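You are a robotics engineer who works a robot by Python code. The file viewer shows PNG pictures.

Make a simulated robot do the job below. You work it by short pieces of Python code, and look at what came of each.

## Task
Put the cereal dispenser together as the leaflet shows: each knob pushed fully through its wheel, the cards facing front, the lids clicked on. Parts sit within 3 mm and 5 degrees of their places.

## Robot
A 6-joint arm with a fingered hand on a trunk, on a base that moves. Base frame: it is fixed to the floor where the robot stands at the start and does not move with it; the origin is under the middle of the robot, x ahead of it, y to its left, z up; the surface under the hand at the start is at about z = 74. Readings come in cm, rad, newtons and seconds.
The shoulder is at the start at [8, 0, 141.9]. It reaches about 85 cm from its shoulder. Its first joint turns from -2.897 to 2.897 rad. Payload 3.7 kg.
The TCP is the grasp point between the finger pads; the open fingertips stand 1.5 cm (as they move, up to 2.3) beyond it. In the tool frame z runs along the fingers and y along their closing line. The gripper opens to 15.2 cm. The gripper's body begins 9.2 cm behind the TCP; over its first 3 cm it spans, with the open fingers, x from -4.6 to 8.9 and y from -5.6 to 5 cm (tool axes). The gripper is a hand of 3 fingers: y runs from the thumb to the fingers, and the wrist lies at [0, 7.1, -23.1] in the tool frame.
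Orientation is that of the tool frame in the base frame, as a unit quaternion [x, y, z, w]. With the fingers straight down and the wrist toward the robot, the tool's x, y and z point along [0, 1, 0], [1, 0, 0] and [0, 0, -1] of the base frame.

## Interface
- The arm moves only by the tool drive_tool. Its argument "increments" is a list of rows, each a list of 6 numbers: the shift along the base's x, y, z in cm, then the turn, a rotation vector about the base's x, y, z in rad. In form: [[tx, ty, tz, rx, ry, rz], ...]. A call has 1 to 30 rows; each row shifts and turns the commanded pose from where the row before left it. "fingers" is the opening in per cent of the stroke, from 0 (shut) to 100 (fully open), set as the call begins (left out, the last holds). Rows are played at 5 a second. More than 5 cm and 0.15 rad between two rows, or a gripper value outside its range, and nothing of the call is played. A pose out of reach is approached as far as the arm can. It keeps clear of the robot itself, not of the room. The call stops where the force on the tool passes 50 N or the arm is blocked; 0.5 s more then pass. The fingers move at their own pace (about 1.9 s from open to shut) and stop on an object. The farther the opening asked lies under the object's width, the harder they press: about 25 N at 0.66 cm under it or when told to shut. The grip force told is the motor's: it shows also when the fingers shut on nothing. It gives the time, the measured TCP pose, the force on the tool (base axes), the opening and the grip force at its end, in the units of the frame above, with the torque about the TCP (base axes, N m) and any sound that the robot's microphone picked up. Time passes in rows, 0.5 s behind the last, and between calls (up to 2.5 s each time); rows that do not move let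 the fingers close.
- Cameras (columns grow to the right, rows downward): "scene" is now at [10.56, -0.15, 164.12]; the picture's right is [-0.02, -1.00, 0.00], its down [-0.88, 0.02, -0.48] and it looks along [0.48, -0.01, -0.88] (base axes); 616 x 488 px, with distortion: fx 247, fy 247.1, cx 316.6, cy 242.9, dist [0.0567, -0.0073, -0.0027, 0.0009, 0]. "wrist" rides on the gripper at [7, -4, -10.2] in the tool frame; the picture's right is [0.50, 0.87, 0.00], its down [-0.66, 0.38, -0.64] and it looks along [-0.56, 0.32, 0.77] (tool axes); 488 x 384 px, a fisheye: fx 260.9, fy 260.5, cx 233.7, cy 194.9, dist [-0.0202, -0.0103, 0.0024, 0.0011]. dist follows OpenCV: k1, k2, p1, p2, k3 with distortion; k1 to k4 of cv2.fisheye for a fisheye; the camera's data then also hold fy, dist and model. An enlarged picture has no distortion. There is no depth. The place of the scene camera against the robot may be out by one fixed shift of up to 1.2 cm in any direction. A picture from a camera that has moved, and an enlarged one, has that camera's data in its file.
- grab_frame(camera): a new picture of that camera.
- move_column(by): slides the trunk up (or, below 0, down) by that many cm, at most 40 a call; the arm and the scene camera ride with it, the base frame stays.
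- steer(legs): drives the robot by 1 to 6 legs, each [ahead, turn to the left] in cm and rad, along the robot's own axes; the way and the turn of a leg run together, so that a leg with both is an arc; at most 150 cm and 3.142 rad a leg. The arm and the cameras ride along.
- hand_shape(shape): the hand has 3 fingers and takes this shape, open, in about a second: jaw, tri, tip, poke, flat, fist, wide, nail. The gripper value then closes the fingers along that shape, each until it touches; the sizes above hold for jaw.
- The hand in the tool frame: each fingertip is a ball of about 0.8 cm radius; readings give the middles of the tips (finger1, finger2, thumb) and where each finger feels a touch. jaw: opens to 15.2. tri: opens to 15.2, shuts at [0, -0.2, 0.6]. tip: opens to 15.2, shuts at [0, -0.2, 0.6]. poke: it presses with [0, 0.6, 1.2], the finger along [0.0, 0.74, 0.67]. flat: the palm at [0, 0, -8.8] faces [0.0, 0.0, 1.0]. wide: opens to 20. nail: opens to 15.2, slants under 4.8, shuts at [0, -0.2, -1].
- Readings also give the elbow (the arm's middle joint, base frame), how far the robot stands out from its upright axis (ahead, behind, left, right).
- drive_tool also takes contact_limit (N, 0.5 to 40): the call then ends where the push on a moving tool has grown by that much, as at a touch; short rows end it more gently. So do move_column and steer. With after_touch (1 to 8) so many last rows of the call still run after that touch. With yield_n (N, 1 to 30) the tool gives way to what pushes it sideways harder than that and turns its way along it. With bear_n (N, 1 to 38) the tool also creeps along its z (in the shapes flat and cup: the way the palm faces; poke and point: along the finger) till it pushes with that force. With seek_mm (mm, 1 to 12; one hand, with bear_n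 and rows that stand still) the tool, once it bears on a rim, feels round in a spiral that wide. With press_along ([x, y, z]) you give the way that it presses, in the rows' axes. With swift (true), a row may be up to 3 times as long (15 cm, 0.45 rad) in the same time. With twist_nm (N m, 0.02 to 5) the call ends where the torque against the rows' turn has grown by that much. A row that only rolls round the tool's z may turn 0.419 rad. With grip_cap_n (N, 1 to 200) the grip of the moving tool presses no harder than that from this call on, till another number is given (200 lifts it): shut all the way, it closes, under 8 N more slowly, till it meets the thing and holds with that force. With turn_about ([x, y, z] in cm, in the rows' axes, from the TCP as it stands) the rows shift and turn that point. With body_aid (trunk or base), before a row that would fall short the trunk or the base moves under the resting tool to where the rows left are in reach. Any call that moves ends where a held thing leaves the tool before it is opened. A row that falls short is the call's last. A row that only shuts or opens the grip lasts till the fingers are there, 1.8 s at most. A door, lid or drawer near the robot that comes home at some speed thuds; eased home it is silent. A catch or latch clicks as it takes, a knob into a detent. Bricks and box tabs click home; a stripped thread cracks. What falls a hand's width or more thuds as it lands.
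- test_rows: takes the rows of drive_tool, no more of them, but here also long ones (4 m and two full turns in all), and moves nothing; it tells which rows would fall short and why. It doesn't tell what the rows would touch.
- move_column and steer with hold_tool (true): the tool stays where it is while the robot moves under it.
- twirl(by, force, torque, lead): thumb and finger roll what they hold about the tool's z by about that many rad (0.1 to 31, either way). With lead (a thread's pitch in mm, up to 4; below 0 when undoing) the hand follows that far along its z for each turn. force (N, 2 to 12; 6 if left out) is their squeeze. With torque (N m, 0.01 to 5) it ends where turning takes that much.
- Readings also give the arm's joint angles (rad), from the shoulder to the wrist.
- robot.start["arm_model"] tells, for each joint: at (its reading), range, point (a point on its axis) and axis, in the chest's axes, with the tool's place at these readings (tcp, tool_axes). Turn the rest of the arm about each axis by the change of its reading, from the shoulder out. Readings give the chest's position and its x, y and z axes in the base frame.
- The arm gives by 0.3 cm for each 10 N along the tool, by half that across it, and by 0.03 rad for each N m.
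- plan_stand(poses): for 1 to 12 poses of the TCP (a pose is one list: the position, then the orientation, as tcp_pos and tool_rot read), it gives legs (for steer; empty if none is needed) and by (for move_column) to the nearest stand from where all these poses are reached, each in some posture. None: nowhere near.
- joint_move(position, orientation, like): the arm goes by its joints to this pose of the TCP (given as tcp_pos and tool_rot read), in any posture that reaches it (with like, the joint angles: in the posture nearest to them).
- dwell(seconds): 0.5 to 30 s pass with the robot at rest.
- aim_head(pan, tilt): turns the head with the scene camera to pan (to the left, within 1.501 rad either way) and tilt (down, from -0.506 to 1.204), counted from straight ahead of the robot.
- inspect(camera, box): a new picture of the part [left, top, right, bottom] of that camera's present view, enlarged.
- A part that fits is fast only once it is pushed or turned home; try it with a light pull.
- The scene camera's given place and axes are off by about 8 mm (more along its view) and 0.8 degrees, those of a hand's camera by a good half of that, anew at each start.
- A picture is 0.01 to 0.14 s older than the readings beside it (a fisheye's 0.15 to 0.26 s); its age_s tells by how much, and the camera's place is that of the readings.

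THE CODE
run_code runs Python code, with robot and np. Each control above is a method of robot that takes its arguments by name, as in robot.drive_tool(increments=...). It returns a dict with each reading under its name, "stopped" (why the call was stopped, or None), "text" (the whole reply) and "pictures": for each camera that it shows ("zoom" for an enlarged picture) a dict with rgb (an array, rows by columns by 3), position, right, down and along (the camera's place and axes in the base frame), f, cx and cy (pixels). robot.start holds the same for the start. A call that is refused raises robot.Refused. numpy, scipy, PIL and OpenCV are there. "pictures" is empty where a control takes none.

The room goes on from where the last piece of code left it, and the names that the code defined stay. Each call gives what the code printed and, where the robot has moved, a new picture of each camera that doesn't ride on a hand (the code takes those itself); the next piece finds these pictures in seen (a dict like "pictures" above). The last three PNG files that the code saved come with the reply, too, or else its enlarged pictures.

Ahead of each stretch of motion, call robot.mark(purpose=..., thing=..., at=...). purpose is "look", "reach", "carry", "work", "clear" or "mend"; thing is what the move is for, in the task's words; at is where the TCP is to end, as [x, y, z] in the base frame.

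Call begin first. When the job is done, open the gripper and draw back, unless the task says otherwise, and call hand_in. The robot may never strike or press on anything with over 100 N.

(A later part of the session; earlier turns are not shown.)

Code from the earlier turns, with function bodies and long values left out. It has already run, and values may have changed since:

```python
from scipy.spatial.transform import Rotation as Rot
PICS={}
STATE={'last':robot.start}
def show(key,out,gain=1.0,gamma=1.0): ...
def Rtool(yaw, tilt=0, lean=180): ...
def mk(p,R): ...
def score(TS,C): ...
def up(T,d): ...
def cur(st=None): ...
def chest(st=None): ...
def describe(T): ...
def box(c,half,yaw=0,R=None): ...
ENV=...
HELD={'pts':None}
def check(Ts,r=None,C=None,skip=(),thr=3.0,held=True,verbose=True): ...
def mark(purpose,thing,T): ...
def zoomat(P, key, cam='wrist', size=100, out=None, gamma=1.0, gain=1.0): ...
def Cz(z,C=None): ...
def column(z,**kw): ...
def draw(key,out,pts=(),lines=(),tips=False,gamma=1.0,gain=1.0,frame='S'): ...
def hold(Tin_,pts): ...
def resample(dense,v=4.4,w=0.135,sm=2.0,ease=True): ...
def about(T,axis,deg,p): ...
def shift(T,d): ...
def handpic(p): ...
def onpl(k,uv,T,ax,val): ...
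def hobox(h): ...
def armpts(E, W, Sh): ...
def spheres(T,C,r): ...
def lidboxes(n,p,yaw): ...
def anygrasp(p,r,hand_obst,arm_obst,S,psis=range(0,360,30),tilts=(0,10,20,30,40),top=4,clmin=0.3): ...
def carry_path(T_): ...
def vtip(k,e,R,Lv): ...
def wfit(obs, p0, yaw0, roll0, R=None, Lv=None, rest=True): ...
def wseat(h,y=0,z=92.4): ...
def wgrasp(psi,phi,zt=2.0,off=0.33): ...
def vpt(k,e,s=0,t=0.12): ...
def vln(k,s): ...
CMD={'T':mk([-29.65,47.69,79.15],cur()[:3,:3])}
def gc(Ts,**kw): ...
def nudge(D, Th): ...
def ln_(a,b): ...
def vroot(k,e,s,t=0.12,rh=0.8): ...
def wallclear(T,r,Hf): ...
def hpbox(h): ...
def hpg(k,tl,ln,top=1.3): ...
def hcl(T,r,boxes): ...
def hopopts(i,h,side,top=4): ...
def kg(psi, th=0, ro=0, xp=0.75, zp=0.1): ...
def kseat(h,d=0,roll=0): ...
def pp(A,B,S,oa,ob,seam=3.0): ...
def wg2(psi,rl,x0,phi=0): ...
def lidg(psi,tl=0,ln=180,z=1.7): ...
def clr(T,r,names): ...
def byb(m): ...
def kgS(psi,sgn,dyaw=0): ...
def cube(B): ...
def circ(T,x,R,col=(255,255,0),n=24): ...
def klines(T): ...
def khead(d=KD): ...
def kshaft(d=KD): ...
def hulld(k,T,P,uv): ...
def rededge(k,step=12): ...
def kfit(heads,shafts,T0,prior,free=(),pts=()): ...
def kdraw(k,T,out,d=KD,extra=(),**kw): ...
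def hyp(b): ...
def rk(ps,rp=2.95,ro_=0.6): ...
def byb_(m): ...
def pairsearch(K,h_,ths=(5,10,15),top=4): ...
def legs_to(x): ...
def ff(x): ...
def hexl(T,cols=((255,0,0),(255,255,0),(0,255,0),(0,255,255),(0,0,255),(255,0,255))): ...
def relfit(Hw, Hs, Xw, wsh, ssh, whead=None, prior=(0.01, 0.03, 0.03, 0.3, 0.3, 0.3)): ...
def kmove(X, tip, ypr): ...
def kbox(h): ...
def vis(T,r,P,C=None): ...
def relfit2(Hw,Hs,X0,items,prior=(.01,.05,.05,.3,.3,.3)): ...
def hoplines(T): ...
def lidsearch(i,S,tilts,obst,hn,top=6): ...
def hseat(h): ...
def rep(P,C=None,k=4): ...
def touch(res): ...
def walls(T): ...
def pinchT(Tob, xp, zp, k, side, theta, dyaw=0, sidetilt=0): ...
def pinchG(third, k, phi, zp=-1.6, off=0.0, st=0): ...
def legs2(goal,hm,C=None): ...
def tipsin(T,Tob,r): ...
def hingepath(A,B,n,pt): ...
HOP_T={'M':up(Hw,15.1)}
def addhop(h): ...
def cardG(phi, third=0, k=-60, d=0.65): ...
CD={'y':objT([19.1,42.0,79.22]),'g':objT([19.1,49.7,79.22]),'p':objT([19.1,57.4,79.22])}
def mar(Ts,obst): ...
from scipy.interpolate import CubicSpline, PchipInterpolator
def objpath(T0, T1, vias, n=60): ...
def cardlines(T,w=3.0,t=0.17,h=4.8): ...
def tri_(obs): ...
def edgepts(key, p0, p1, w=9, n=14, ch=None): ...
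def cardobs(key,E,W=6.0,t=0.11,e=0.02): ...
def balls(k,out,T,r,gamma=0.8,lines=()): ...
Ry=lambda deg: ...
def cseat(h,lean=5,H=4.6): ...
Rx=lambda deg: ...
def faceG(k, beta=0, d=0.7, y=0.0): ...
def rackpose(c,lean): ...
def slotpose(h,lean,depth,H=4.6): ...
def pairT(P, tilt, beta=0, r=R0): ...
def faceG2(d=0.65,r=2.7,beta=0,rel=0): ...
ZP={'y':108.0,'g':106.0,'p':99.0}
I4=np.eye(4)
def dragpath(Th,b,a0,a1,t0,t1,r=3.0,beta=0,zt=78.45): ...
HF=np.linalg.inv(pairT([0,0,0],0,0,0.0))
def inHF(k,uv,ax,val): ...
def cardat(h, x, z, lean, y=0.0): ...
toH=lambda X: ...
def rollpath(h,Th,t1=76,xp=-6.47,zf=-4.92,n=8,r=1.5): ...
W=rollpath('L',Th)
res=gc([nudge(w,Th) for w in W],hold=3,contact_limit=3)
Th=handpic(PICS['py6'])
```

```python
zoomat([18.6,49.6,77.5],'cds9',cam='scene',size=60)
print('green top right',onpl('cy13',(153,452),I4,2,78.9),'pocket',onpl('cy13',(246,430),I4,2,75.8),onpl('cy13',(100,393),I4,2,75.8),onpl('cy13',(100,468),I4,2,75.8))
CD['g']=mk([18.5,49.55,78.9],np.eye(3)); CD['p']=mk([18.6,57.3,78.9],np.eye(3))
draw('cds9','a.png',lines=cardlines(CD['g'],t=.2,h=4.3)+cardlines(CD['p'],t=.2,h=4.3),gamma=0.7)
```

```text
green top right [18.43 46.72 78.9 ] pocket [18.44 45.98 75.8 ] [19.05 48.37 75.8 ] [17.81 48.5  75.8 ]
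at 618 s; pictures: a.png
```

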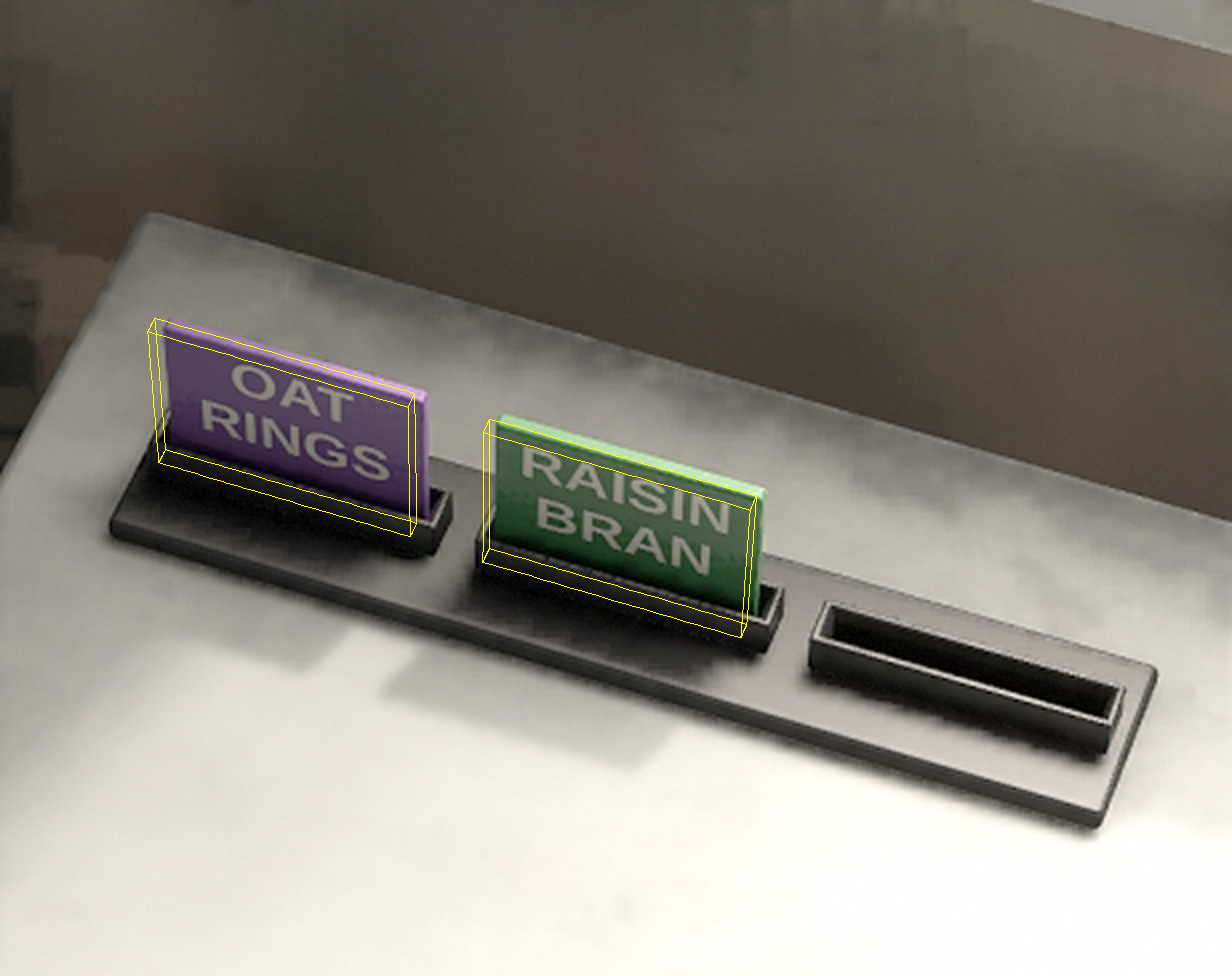

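```python
CD['g']=mk([18.55,49.45,78.9],np.eye(3)); CD['p']=mk([18.65,57.15,78.9],np.eye(3))
for c in 'gp':
    ENV['c'+c]=box(CD[c][:3,3]-[0,0,2.15],[0.2,3.0,2.15]); ENV['k'+c]=box([CD[c][0,3],CD[c][1,3],75.2],[0.6,3.35,0.65])
ENV.pop('ky',None)
ENV['cardL']=box((HOP_T['L']@[-6.1,0.1,-6.0,1])[:3],[0.25,3.05,1.8],R=HOP_T['L'][:3,:3])
def pickposes(c,t0,t1,beta=0,r=2.4,d=1.0,lean=11):
    a0,b,zt=CD[c][:3,3]; L=4.3-d; ln=np.radians(lean); pin=np.array([a0+0.05-L*np.sin(ln),b,zt-4.3+L*np.cos(ln)])
    t=np.radians(t1); Pf=pin+(0.83+(r-0.78)/2)*np.array([np.cos(t),0,np.sin(t)])
    P0=np.array([a0+1.4,b,Pf[2]]); return P0,Pf
for c,t0,t1,beta in (('g',26,22,0),('g',28,24,0),('p',33,28,0),('p',35,30,0),('p',32,27,8)):
    P0,Pf=pickposes(c,t0,t1,beta); Td=pairT(P0,t0,beta,2.4); Tg=pairT(Pf,t1,beta,2.4)
    print(c,t0,t1,beta,P0.round(2),Pf.round(2),[(z,round(float(min(score(t,Cz(z))[0] for t in (up(Td,2.5),Td,Tg))),2)) for z in range(96,116,3)],clr(Td,2.4,list(ENV)))
def spline(Ws,n=80):
    Pp=np.array([T[:3,3] for T in Ws]); Rs=Rot.from_matrix([T[:3,:3] for T in Ws])
    s=np.r_[0,np.cumsum(np.linalg.norm(np.diff(Pp,axis=0),axis=1)**0.75+1e-3)]; s/=s[-1]
    f=CubicSpline(s,Pp,bc_type='natural'); rv=(Rs*Rs[0].inv()).as_rotvec(); g=PchipInterpolator(s,rv)
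    return [mk(f(u),(Rot.from_rotvec(g(u))*Rs[0]).as_matrix()) for u in np.linspace(0,1,n)]
ZP['g']=108.0; dz=chest()[2,3]-ZP['g']
P0,Pf=pickposes('g',27,23); Td=pairT(P0,27,0,2.4); Tgoal=up(Td,3.2+dz)
T0=CMD['T']
Ws=[T0,shift(about(T0,[0,1,0],2,T0[:3,3]),[-1.8,0.6,0.4]),mk([-8.6,21,108.5],Rtool(240,62,180)),mk([3,35.5,111.5],Rtool(240,42,180)),Tgoal]
Ts=resample(spline(Ws),v=4.2,w=0.13,sm=0.5); check(Ts,r=2.4,held=False)
for T in Ts: print(describe(T),round(score(T,chest())[0],2))
```

```text
g 26 22 0 [19.95 49.45 78.45] [19.49 49.45 78.45] [(96, 0.14), (99, 0.14), (102, 0.13), (105, 0.11), (108, 0.07), (111, 0.01), (114, -0.13)] {'kg': (0.8, 'fing1', 0), 'cg': (0.35, 'fing0', 1), 'cp': (1.19, 'fing2', 2)}
g 28 24 0 [19.95 49.45 78.51] [19.47 49.45 78.51] [(96, 0.21), (99, 0.21), (102, 0.2), (105, 0.17), (108, 0.13), (111, 0.07), (114, 0.0)] {'cards': (1.47, 'fing1', 0), 'kg': (0.72, 'fing1', 0), 'cg': (0.34, 'fing0', 1), 'cp': (1.19, 'fing2', 2)}
p 33 28 0 [20.05 57.15 78.61] [19.52 57.15 78.61] [(96, 0.07), (99, 0.07), (102, 0.05), (105, 0.02), (108, -0.1), (111, -0.16), (114, -0.23)] {'cards': (1.3, 'fing1', 0), 'kp': (0.49, 'fing1', 0), 'cg': (1.27, 'fing0', 2), 'cp': (0.31, 'fing0', 1)}
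p 35 30 0 [20.05 57.15 78.66] [19.49 57.15 78.66] [(96, 0.13), (99, 0.13), (102, 0.11), (105, 0.07), (108, 0.02), (111, -0.11), (114, -0.19)] {'cards': (1.24, 'fing1', 0), 'kp': (0.41, 'fing1', 0), 'cg': (1.27, 'fing0', 2), 'cp': (0.31, 'fing0', 1)}
p 32 27 8 [20.05 57.15 78.58] [19.53 57.15 78.58] [(96, 0.11), (99, 0.11), (102, 0.09), (105, 0.05), (108, 0.0), (111, -0.13), (114, -0.21)] {'cards': (1.32, 'fing1', 0), 'kp': (0.54, 'fing1', 0), 'cg': (1.1, 'fing0', 2), 'cp': (0.22, 'fing2', 0)}
n=14 min margin 0.22 at 13 q=[ 0.1    1.108  0.     0.774  0.443 -0.971  2.152] maxjump 0.27 end q=[ 0.1    1.108  0.     0.774  0.443 -0.971  2.152] clear: {'TL': (1.79, 'fing0', 2), 'CL': (2.8, 'fing1', 0), 'cardL': (2.21, 'fing1', 0)}
p=[ -9.57  13.68 106.54] psi=-121.3 tilt=73.3 lean=179 0.45
p=[ -9.75  17.41 107.61] psi=-120.4 tilt=67.0 lean=180 0.39
p=[ -8.56  21.09 108.52] psi=-120.0 tilt=61.9 lean=180 0.29
p=[ -6.77  24.55 109.35] psi=-120.0 tilt=57.4 lean=-180 0.25
p=[ -4.51  27.75 110.07] psi=-120.0 tilt=52.9 lean=-180 0.26
p=[ -1.93  30.71 110.69] psi=-120.0 tilt=48.6 lean=-180 0.32
p=[  0.87  33.5  111.19] psi=-120.0 tilt=44.6 lean=-180 0.42
p=[  3.77  36.21 111.6 ] psi=-120.0 tilt=41.1 lean=-180 0.55
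p=[  6.7   38.88 111.9 ] psi=-120.0 tilt=37.8 lean=-180 0.69
p=[  9.66  41.54 112.14] psi=-120.0 tilt=34.8 lean=-180 0.72
p=[ 12.63  44.19 112.32] psi=-120.0 tilt=31.9 lean=-180 0.78
p=[ 15.62  46.82 112.46] psi=-120.0 tilt=29.3 lean=-180 0.63
p=[ 17.71  48.66 112.55] psi=-120.0 tilt=27.7 lean=-180 0.34
p=[ 18.61  49.45 112.59] psi=-120.0 tilt=27.0 lean=-180 0.22
at 618 s; pictures: none, as the robot has not moved
```

```python
ZP['g']=106.0; dz=chest()[2,3]-ZP['g']
P0,Pf=pickposes('g',28,24); Td=pairT(P0,28,0,2.4); Tgoal=up(Td,3.0+dz)
Ws=[T0,shift(T0,[-1.8,0.6,0.4]),mk([-8.6,21,108.8],Rtool(240,63,180)),mk([3,35.5,112.5],Rtool(240,43,180)),Tgoal]
Ts=resample(spline(Ws),v=4.2,w=0.13,sm=0.5); m,j,o=check(Ts,r=2.4,held=False)
m2,j2,o2=check([up(Tgoal,-d) for d in np.linspace(0,dz,9)],r=2.4,C=[Cz(chest()[2,3]-d) for d in np.linspace(0,dz,9)],held=False)
if m>0.12 and min(v[0] for v in list(o.values())+list(o2.values()))>1.0:
    mark('reach','green card (RAISIN BRAN)',Td)
    res=gc([shift(T0,[-0.5,0,0.05])]+Ts,r=2.4)
    zoomat((HOP_T['L']@[-6.1,0,-5.8,1])[:3],'py9s',cam='scene',size=44); draw('py9s','a.png',gamma=0.7,lines=cardlines(HOP_T['L']@mk([-6.0,0.05,-4.3],np.eye(3)),t=0.2,h=4.3))
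    z0=chest()[2,3]; res=column(ZP['g']); CMD['T']=up(CMD['T'],chest()[2,3]-z0)
    zoomat(CD['g'][:3,3]-[0,0,1],'cg3',cam='wrist',size=200); draw('cg3','b.png',lines=cardlines(CD['g'],t=.2,h=4.3)+cardlines(CD['p'],t=.2,h=4.3),tips=True,gamma=0.7)
    zoomat((HOP_T['L']@[-6.1,0,-5.8,1])[:3],'py10s',cam='scene',size=64); draw('py10s','c.png',gamma=0.7,lines=cardlines(HOP_T['L']@mk([-6.0,0.05,-4.3],np.eye(3)),t=0.2,h=4.3))
```

```text
n=14 min margin 0.24 at 3 q=[ 0.753 -0.054  0.     2.324  1.054 -1.21   1.567] maxjump 0.27 end q=[ 0.098  1.109  0.     0.833  0.427 -1.01   2.173] clear: {'TL': (1.77, 'fing0', 2), 'CL': (2.73, 'fing1', 0), 'cardL': (2.11, 'fing1', 0)}
n=9 min margin 0.26 at 2 q=[ 0.098  1.109  0.     0.833  0.427 -1.01   2.173] maxjump 0.00 end q=[ 0.098  1.109  0.     0.833  0.427 -1.01   2.173] clear: {'cg': (1.02, 'fing1', 8)}
t=621.9 p=[ 18.59  49.51 114.21] psi=-119.6 tilt=27.6 lean=180 F=[-1.5  0.4  0.1] M=[-0.01  0.03 -0.01] w=3.17 g=0.1 stop=None
   q [0.099, 1.117, 0.0, 0.817, 0.429, -1.011, 2.166] base [-58.1  23.8 138.9] 22.2 tips [[2.11, 1.21, 0.59], [-2.06, 1.24, 0.57], [0.04, -2.46, 0.61]] ["joints allow a turn about the tool's z of: [0.524, -0.524]", 'stops so far: 3']
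   meas-cmd [-0.02  0.06 -0.18] [-0.32  0.43  0.29]
t=626.0 p=[18.8  49.32 81.58] psi=-119.7 tilt=28.1 lean=-180 F=[-0.2 -0.5  0. ] M=[-0.02 -0.03 -0.01] w=3.17 g=0.1 stop=None
   q [0.103, 1.114, 0.0, 0.815, 0.435, -1.004, 2.159] base [-58.2  23.9 106.4] 22.2 tips [[2.11, 1.21, 0.59], [-2.06, 1.24, 0.57], [0.04, -2.46, 0.61]] ['stops so far: 3']
at 626 s; pictures: scene, a.png, b.png, c.png
```

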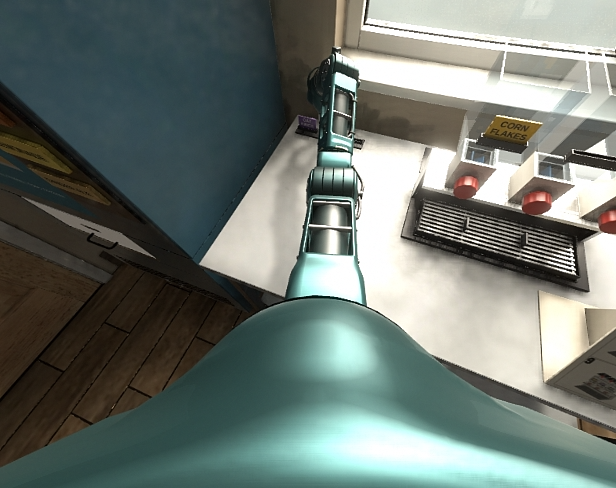

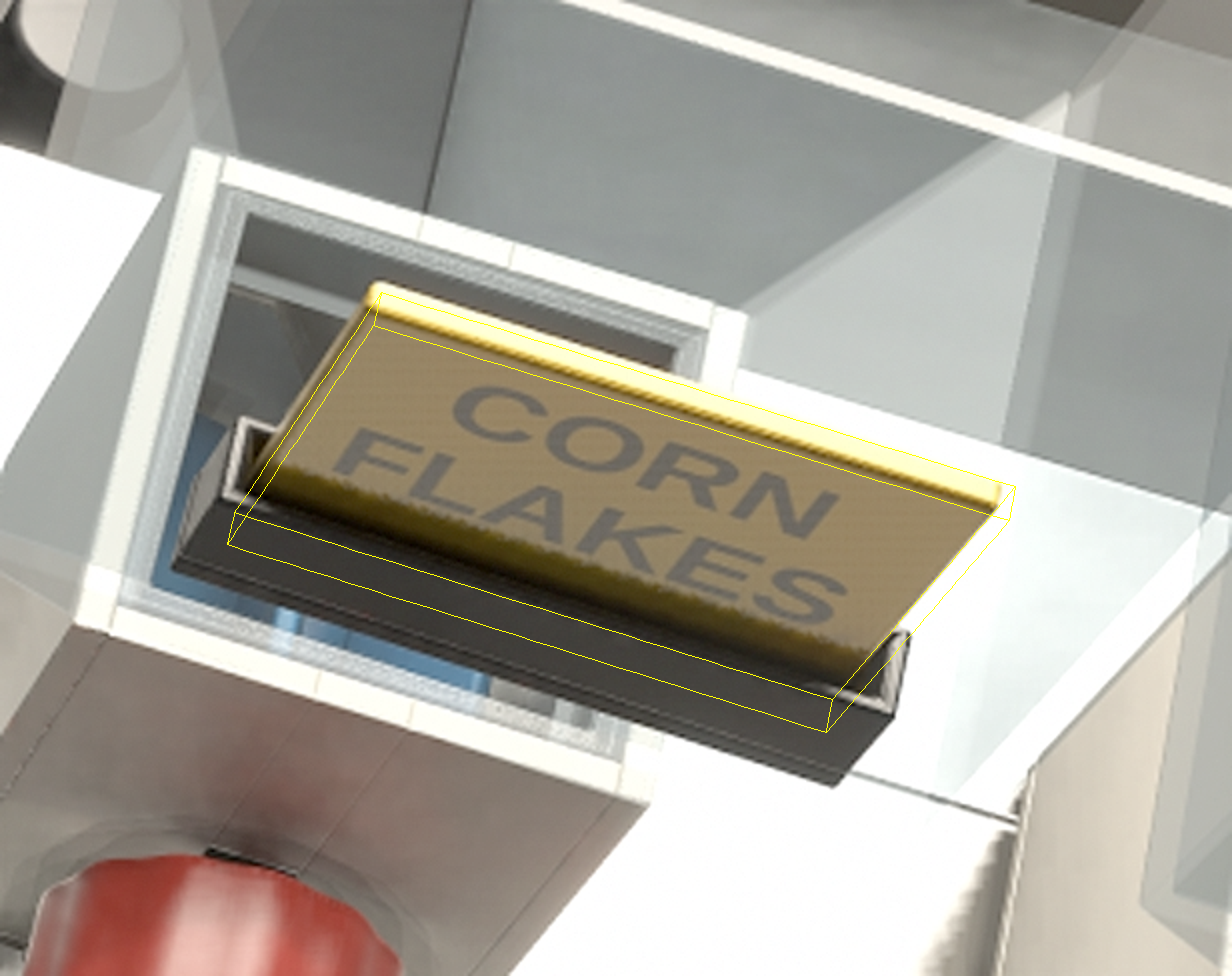

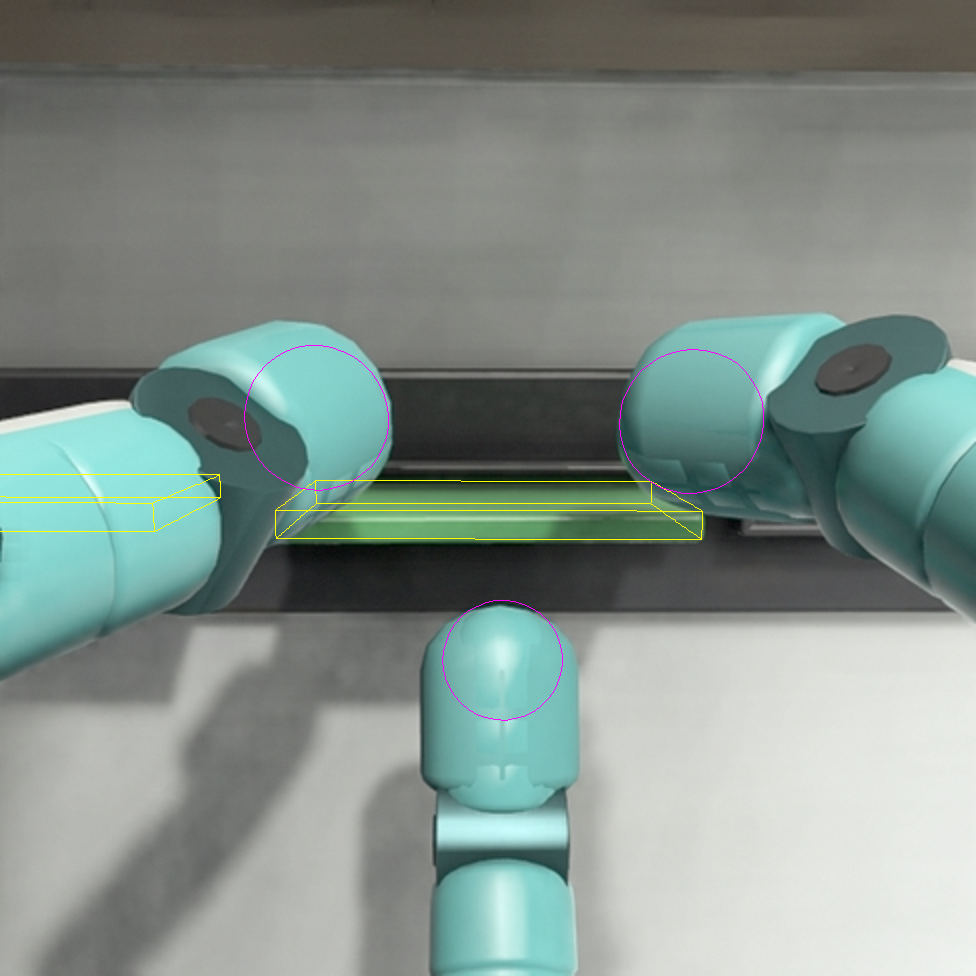

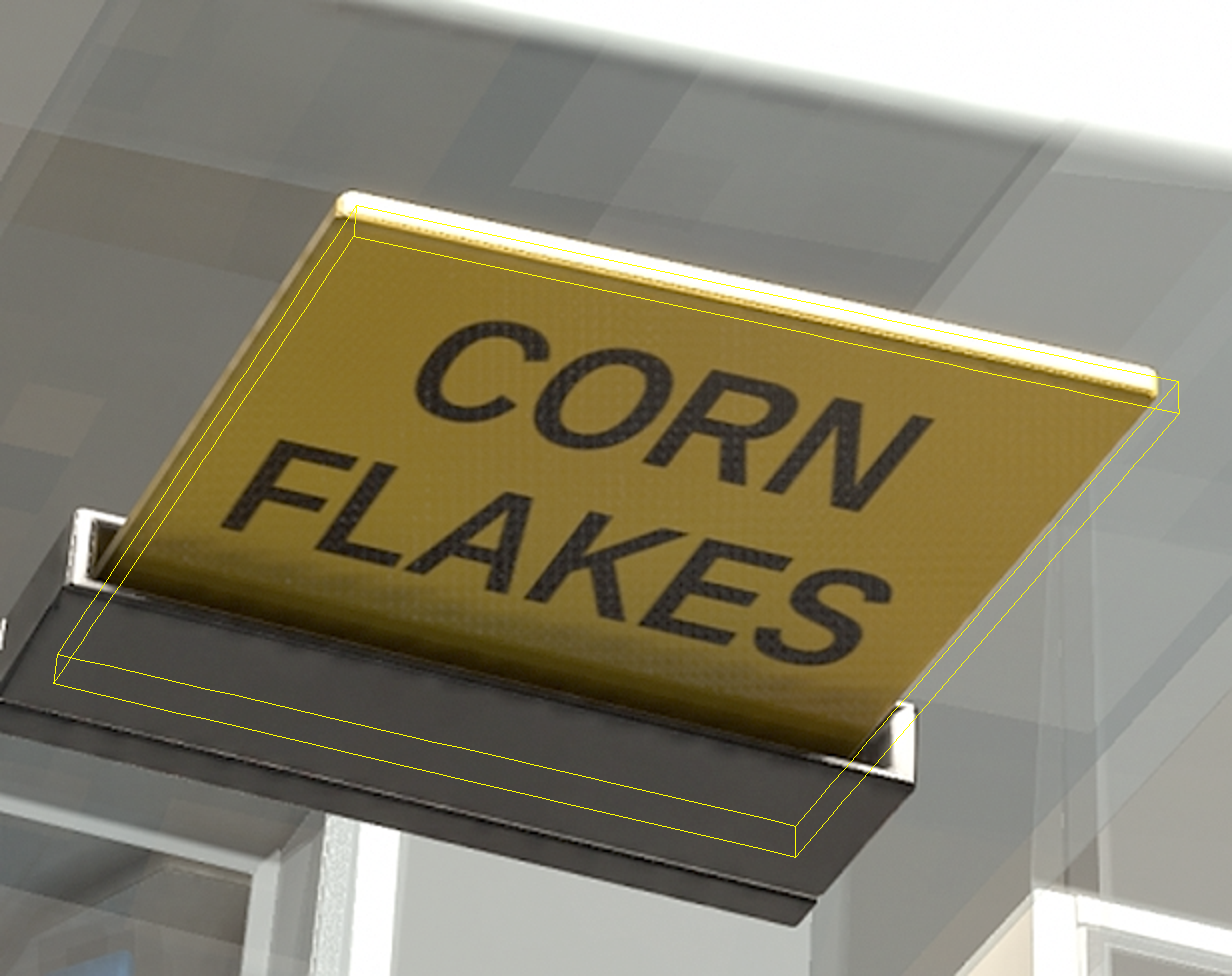

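```python
Th=handpic(PICS['cg3'])
print([onpl('cg3',uv,I4,2,78.9) for uv in [(276,530),(703,528),(490,515),(490,543)]])
CD['g'][0,3]=18.52
def pickcard(c,Th,t0,t1,beta=0,lean=11):
    P0,Pf=pickposes(c,t0,t1,beta,lean=lean)
    W=[pairT(P0+[0,0,1.9],t0,beta,2.4),pairT(P0+[0,0,0.9],t0,beta,2.4),pairT(P0+[-0.05,0,0.3],t0-0.5,beta,2.4),pairT((P0+Pf)/2+[0,0,0.03],(t0+t1)/2,beta,2.4),pairT(Pf,t1,beta,2.4)]
    Ts=[nudge(w,Th) for w in W]; m,j,o=check(Ts,r=2.4,held=False)
    return Ts,m
Ts,m=pickcard('g',Th,28,24)
if m>0.05:
    res=gc(Ts,hold=1,contact_limit=2.5)
    if not res['stopped']:
        res=gc([CMD['T']]*12,fingers=0,grip_cap_n=6); print(touch(res))
    zoomat(CD['g'][:3,3]-[0,0,1],'cg4',cam='wrist',size=200); draw('cg4','a.png',tips=True,gamma=0.7)
```

```text
[array([18.47, 52.45, 78.9 ]), array([18.51, 46.44, 78.9 ]), array([18.69, 49.44, 78.9 ]), array([18.29, 49.44, 78.9 ])]
n=5 min margin 0.17 at 4 q=[ 0.101  1.124  0.     0.715  0.452 -0.972  2.163] maxjump 0.05 end q=[ 0.101  1.124  0.     0.715  0.452 -0.972  2.163] clear: {'kg': (1.26, 'fing1', 2), 'cg': (-0.28, 'fing0', 4), 'cp': (1.08, 'fing2', 4), 'cards': (1.89, 'fing1', 3), 'table': (2.29, 'fing1', 3), 'kp': (2.8, 'fing2', 4)}
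t=628.1 p=[18.17 49.51 78.39] psi=-120.3 tilt=24.2 lean=-180 F=[ 0.4 -0.1  1.2] M=[ 0.03 -0.02 -0.01] w=3.17 g=0.1 stop=None
   q [0.103, 1.127, 0.0, 0.695, 0.457, -0.958, 2.154] base [-58.2  23.9 106.4] 22.2 tips [[2.11, 1.21, 0.59], [-2.06, 1.24, 0.57], [0.04, -2.46, 0.61]] ["joints allow a turn about the tool's z of: [0.524, -0.349]", 'stops so far: 3']
   meas-cmd [ 0.2  -0.05 -0.4 ] [ 0.07 -0.09 -0.01]
t=631.4 p=[18.17 49.51 78.36] psi=-120.4 tilt=24.2 lean=180 F=[ 0.   0.6 -0.2] M=[-0.04  0.02  0.02] w=0.0 g=6.6 stop=None
   q [0.103, 1.127, 0.0, 0.696, 0.457, -0.958, 2.154] base [-58.2  23.9 106.4] 22.2 tips [[0.69, 0.38, 0.6], [-1.08, 0.62, 0.66], [0.02, -0.68, 0.61]] ['mean force: [-0.16, 0.05, 0.11]', 'touch: [-, [-0.54, 0.27, 0.74], [-0.23, -0.28, 0.54]]', "joints allow a turn about the tool's z of: [0.524, -0.349]", 'stops so far: 3']
   meas-cmd [ 0.2  -0.05 -0.43] [-0.02 -0.07 -0.13]
 [-, [-0.54, 0.27, 0.74], [-0.23, -0.28, 0.54]]
at 631 s; pictures: scene, a.png
```

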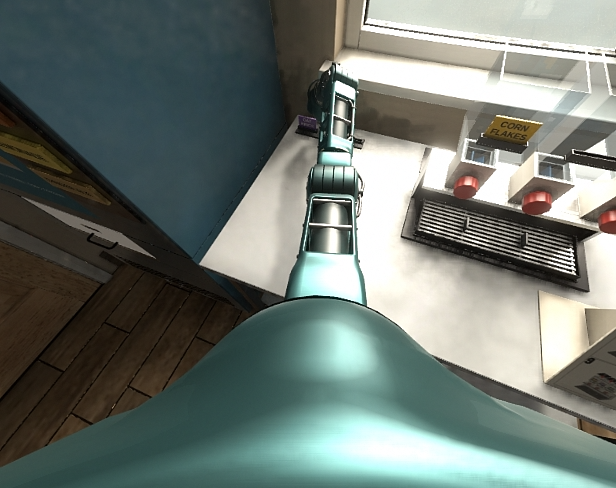

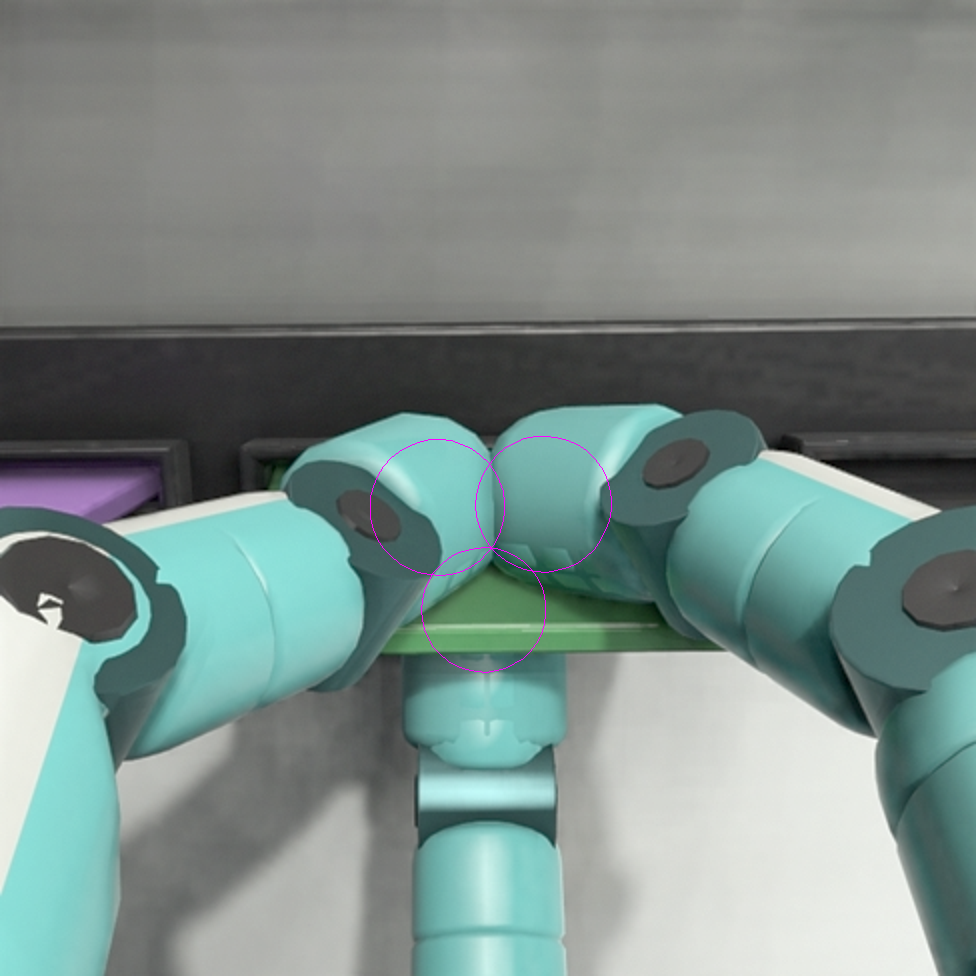

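```python
T0=CMD['T'].copy()
Ts=[shift(T0,[0.0,0,0.25]),shift(T0,[-0.1,0,0.8]),shift(T0,[-0.25,0,1.6]),shift(T0,[-0.55,0,2.7]),shift(T0,[-0.9,0,3.6])]
mark('carry','green card (RAISIN BRAN)',slotpose('R',35,0.8)[:3,3])
res=gc(Ts,hold=2); print(touch(res))
Th=cur()
zoomat((Th@[0,0,2,1])[:3],'cg5',cam='wrist',size=200); draw('cg5','a.png',tips=True,gamma=0.7)
zoomat([18,52,79],'cds10',cam='scene',size=90); show('cds10','b.png',gamma=0.7)
```

```text
t=633.3 p=[17.12 49.3  81.88] psi=-120.3 tilt=24.2 lean=-180 F=[ 0.5 -0.4  0.5] M=[0.01 0.02 0.01] w=0.0 g=6.7 stop=None
   q [0.099, 1.11, 0.0, 0.873, 0.414, -1.101, 2.234] base [-58.2  23.9 106.4] 22.2 tips [[0.69, 0.38, 0.6], [-1.08, 0.62, 0.66], [0.03, -0.78, 0.69]] ['mean force: [-0.16, 0.15, 0.01]', 'touch: [-, [-0.58, 0.25, 0.67], [-0.09, -0.29, 0.6]]', "joints allow a turn about the tool's z of: [0.524, -0.524]", 'stops so far: 3']
   meas-cmd [ 0.05 -0.25 -0.51] [ 0.07 -0.09 -0.01]
 [-, [-0.58, 0.25, 0.67], [-0.09, -0.29, 0.6]]
at 633 s; pictures: scene, a.png, b.png
```

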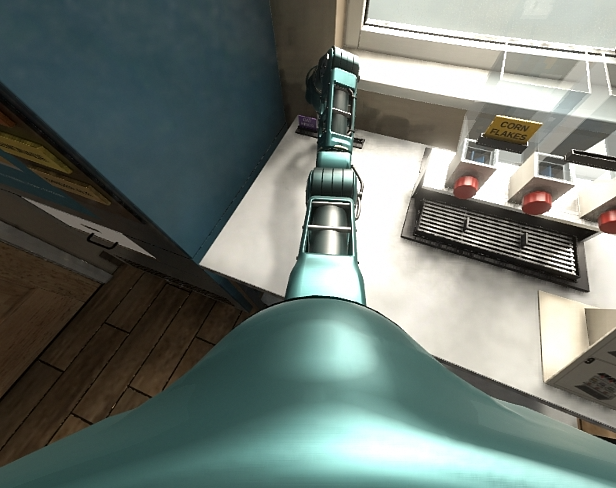

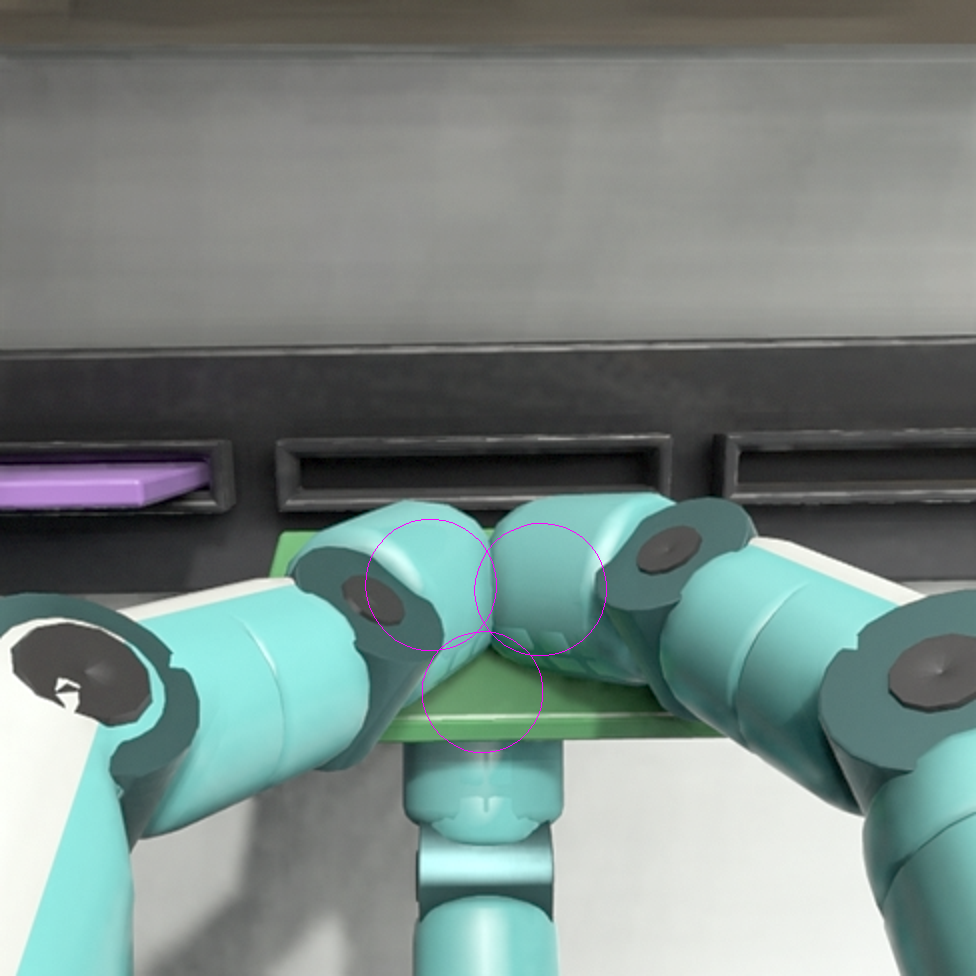

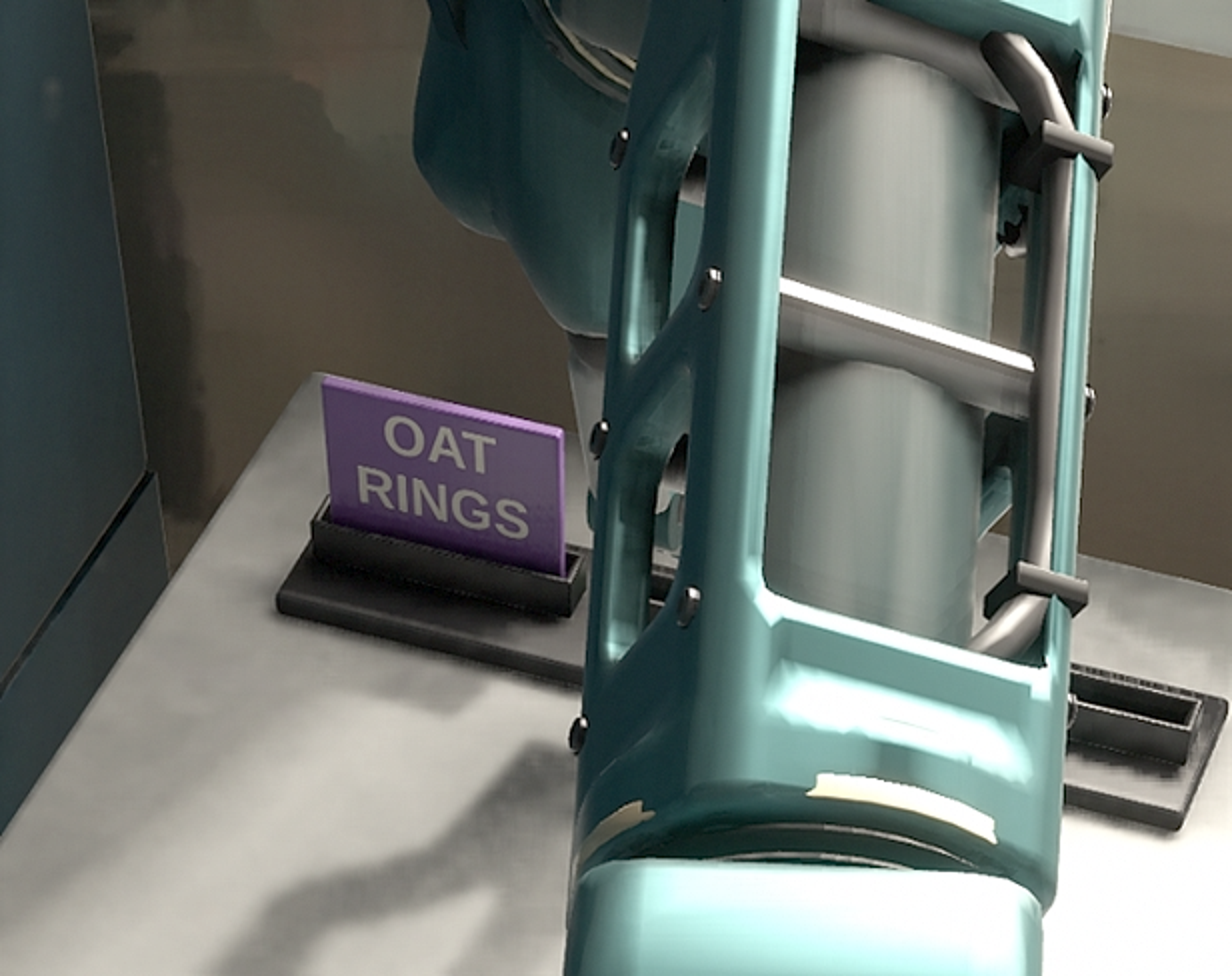

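```python
for uv in [(283,532),(490,529),(400,741),(715,737),(400,714)]: print(uv,[inHF('cg5',uv,0,x) for x in (-0.64,-0.44,-0.24)])
print('purple',[onpl('cg5',uv,I4,2,79.1) for uv in [(143,494),(20,494)]])
ENV.pop('cg',None); ENV.pop('kg',None)
Cin=HF@mk([-0.44,-0.12,1.7],np.eye(3)); CARDP=np.array([[x,y,z] for x in (-.2,.2) for y in (-3,-1.5,0,1.5,3) for z in (0,-2.15,-4.3)]); hold(Cin,CARDP)
def cardat(h,x,z,lean,y=0.0): return HOP_T[h]@mk([x,y,z],np.eye(3))@Ry(-lean)@mk([0,0,4.3],np.eye(3))
Tgoal=cardat('R',-6.5,-6.0,38,0.1)@np.linalg.inv(Cin)
Tins=shift(Tgoal,[0.55,0,-1.6])
for z in (135,137,139,141,143):
    W=rollpath('R',shift(Tins,[0,0,1.35]),t1=72)
    print(z,[round(float(score(t,Cz(z))[0]),2) for t in [Tgoal,Tins]+W],{k[0]:v[:2] for k,v in check(W,r=1.5,C=Cz(z),held=False,verbose=False)[2].items()})
```

```text
(283, 532) [array([-0.64,  2.95, -3.17]), array([-0.44,  2.89, -2.83]), array([-0.24,  2.83, -2.49])]
(490, 529) [array([-0.64, -0.18, -3.25]), array([-0.44, -0.16, -2.9 ]), array([-0.24, -0.15, -2.56])]
(400, 741) [array([-0.64,  1.02,  1.59]), array([-0.44,  1.  ,  1.81]), array([-0.24,  0.99,  2.04])]
(715, 737) [array([-0.64, -2.68,  1.54]), array([-0.44, -2.6 ,  1.76]), array([-0.24, -2.53,  1.99])]
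(400, 714) [array([-0.64,  1.04,  1.1 ]), array([-0.44,  1.02,  1.34]), array([-0.24,  1.01,  1.57])]
purple [array([18.49, 54.08, 79.1 ]), array([18.5 , 55.82, 79.1 ])]
135 [0.14, 0.17, 0.17, 0.2, 0.23, 0.26, 0.27, 0.28, 0.28, 0.28] {'TM': (2.48, 'fing2'), 'TR': (0.42, 'fing0'), 'CR': (1.63, 'fing1')}
137 [0.16, 0.19, 0.19, 0.22, 0.24, 0.26, 0.28, 0.28, 0.28, 0.28] {'TM': (2.48, 'fing2'), 'TR': (0.42, 'fing0'), 'CR': (1.63, 'fing1')}
139 [0.18, 0.21, 0.21, 0.24, 0.26, 0.27, 0.28, 0.28, 0.28, 0.27] {'TM': (2.48, 'fing2'), 'TR': (0.42, 'fing0'), 'CR': (1.63, 'fing1')}
141 [0.2, 0.24, 0.23, 0.25, 0.27, 0.28, 0.29, 0.28, 0.24, 0.21] {'TM': (2.48, 'fing2'), 'TR': (0.42, 'fing0'), 'CR': (1.63, 'fing1')}
143 [0.23, 0.27, 0.26, 0.27, 0.29, 0.29, 0.28, 0.2, 0.14, 0.11] {'TM': (2.48, 'fing2'), 'TR': (0.42, 'fing0'), 'CR': (1.63, 'fing1')}
at 633 s; pictures: none, as the robot has not moved
```

```python
ZL=139.0; dz=ZL-chest()[2,3]
Ta=up(cur(),dz)
Ws=[Ta,mk([2,31,112.5],Rtool(240,38,180)),mk([-10,15,109.5],Rtool(240,48,180)),mk([-11.0,-2,108.3],Rtool(240,45,180)),shift(Tgoal,[-1.0,2.0,0.9]),Tgoal]
Ts=resample(spline(Ws),v=4.2,w=0.13,sm=0.5); m,j,o=check(Ts,r=0.8,C=Cz(ZL))
for T in Ts[::2]: print(describe(T),round(score(T,Cz(ZL))[0],2))
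ok=m>0.12 and j<0.4 and min(v[0] for v in o.values())>0.7; print(ok)
def holderviews(h,k):
    zoomat((HOP_T[h]@[-5.9,2.9,-7.0,1])[:3],k+'w',cam='wrist',size=50); show(k+'w','a.png',gamma=0.5)
    zoomat((HOP_T[h]@[-5.9,2.6,-7.0,1])[:3],k+'s',cam='scene',size=24); show(k+'s','b.png',gamma=0.6)
    zoomat((HOP_T[h]@[-5.8,0,-7,1])[:3],k,cam='wrist',size=170); show(k,'c.png',gamma=0.8)
if ok:
    z0=chest()[2,3]; res=column(ZL); CMD['T']=cur(); print(touch(res))
    res=gc(Ts,hold=3); print(touch(res)); holderviews('R','pg1')
```

```text
n=19 min margin 0.14 at 16 q=[ 1.446  0.646  0.     1.421  1.262 -1.867  1.361] maxjump 0.28 end q=[ 1.45   0.763  0.     1.147  1.211 -1.825  1.211] clear: {'TL*': (0.29, 'held', 9), 'TL': (1.36, 'fing0', 9), 'cardL*': (2.11, 'held', 10), 'TM*': (2.56, 'held', 16), 'TR': (1.37, 'fing2', 18), 'TR*': (1.09, 'held', 18), 'TM': (2.84, 'fing2', 18), 'CR*': (1.18, 'held', 18), 'CR': (2.92, 'fing1', 18)}
p=[ 15.59  47.36 114.34] psi=-120.3 tilt=25.7 lean=-180 0.54
p=[ 10.47  40.91 113.79] psi=-120.1 tilt=30.7 lean=-180 0.64
p=[  5.2   34.59 113.06] psi=-120.0 tilt=35.4 lean=-180 0.55
p=[ -0.3   28.52 112.03] psi=-120.0 tilt=39.9 lean=180 0.4
p=[ -5.69  22.4  110.75] psi=-120.0 tilt=45.1 lean=-180 0.26
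p=[ -9.84  15.4  109.55] psi=-120.0 tilt=48.0 lean=-180 0.29
p=[-11.4    7.36 108.84] psi=-120.0 tilt=47.3 lean=-180 0.27
p=[-11.11  -0.87 108.37] psi=-120.0 tilt=45.3 lean=-180 0.19
p=[ -9.92  -8.98 107.52] psi=-120.5 tilt=38.9 lean=179 0.14
p=[ -8.43 -12.57 106.2 ] psi=-120.6 tilt=38.1 lean=179 0.18
False
at 633 s; pictures: none, as the robot has not moved
```

```python
Ws=[Ta,mk([0.5,33,112.5],Rtool(240,40,180)),mk([-11.5,16,109.8],Rtool(240,52,180)),mk([-12.0,-2,108.3],Rtool(240,48,180)),shift(Tgoal,[-1.0,2.0,0.9]),Tgoal]
Ts=resample(spline(Ws),v=4.2,w=0.13,sm=0.5); m,j,o=check(Ts,r=0.8,C=Cz(ZL))
ok=m>0.12 and j<0.4 and min(v[0] for v in o.values())>0.9 and min(v[0] for k,v in o.items() if k[0]=='TL')>2; print(ok)
if ok:
    z0=chest()[2,3]; res=column(ZL); CMD['T']=cur(); print(touch(res))
    res=gc(Ts,hold=3); print(touch(res)); holderviews('R','pg1')
```

```text
n=20 min margin 0.14 at 17 q=[ 1.45   0.647  0.     1.415  1.264 -1.867  1.354] maxjump 0.29 end q=[ 1.45   0.763  0.     1.147  1.211 -1.825  1.211] clear: {'TL*': (1.56, 'held', 9), 'TM*': (2.67, 'held', 17), 'TR': (1.37, 'fing2', 19), 'TR*': (1.09, 'held', 19), 'TM': (2.84, 'fing2', 19), 'CR*': (1.18, 'held', 19), 'CR': (2.92, 'fing1', 19)}
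False
at 633 s; pictures: none, as the robot has not moved
```

```python
Ws=[Ta,mk([-0.3,33.5,112.7],Rtool(240,41,180)),mk([-12.0,16.5,110.0],Rtool(240,53,180)),mk([-12.0,-2,108.3],Rtool(240,48,180)),shift(Tgoal,[-1.0,2.0,0.9]),Tgoal]
Ts=resample(spline(Ws),v=4.2,w=0.13,sm=0.5); m,j,o=check(Ts,r=0.8,C=Cz(ZL))
ok=m>0.12 and j<0.4 and min(v[0] for v in o.values())>0.9 and min(v[0] for k,v in o.items() if k[0]=='TL')>1.9; print(ok)
if ok:
    z0=chest()[2,3]; res=column(ZL); CMD['T']=cur(); print(touch(res))
    res=gc(Ts,hold=3); print(touch(res)); holderviews('R','pg1')
```

```text
n=20 min margin 0.14 at 17 q=[ 1.449  0.646  0.     1.417  1.264 -1.867  1.355] maxjump 0.30 end q=[ 1.45   0.763  0.     1.147  1.211 -1.825  1.211] clear: {'TL*': (2.33, 'held', 9), 'TM*': (2.67, 'held', 17), 'TR': (1.37, 'fing2', 19), 'TR*': (1.09, 'held', 19), 'TM': (2.84, 'fing2', 19), 'CR*': (1.18, 'held', 19), 'CR': (2.92, 'fing1', 19)}
True
t=637.8 p=[ 17.18  49.36 114.41] psi=-120.3 tilt=24.1 lean=180 F=[0.3 0.4 0. ] M=[-0.04  0.02 -0.03] w=0.0 g=6.3 stop=None
   q [0.101, 1.117, 0.0, 0.864, 0.415, -1.101, 2.234] base [-58.2  23.9 138.6] 22.2 tips [[0.69, 0.38, 0.6], [-1.08, 0.62, 0.66], [-0.04, -0.76, 0.7]] ['touch: [-, [-0.63, 0.27, 0.72], [-0.15, -0.23, 0.61]]', 'stops so far: 3']
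 [-, [-0.63, 0.27, 0.72], [-0.15, -0.23, 0.61]]
t=642.9 p=[ -8.26 -12.62 106.31] psi=-120.7 tilt=38.1 lean=180 F=[-0.4  0.4  0.1] M=[ 0.02 -0.01 -0.03] w=0.0 g=6.0 stop=None
   q [1.449, 0.768, 0.0, 1.154, 1.215, -1.829, 1.223] base [-58.2  23.9 138.6] 22.2 tips [[0.69, 0.38, 0.6], [-1.08, 0.62, 0.66], [-0.04, -0.76, 0.7]] ['mean force: [0.06, -0.13, -0.4]', 'touch: [-, [-0.45, 0.23, 0.75], [-0.01, -0.29, 0.6]]', "joints allow a turn about the tool's z of: [1.571, -0.349]", 'stops so far: 3']
   meas-cmd [ 0.17 -0.05  0.11] [ 0.23 -0.01  0.01]
 [-, [-0.45, 0.23, 0.75], [-0.01, -0.29, 0.6]]
at 643 s; pictures: scene, a.png, b.png, c.png
```

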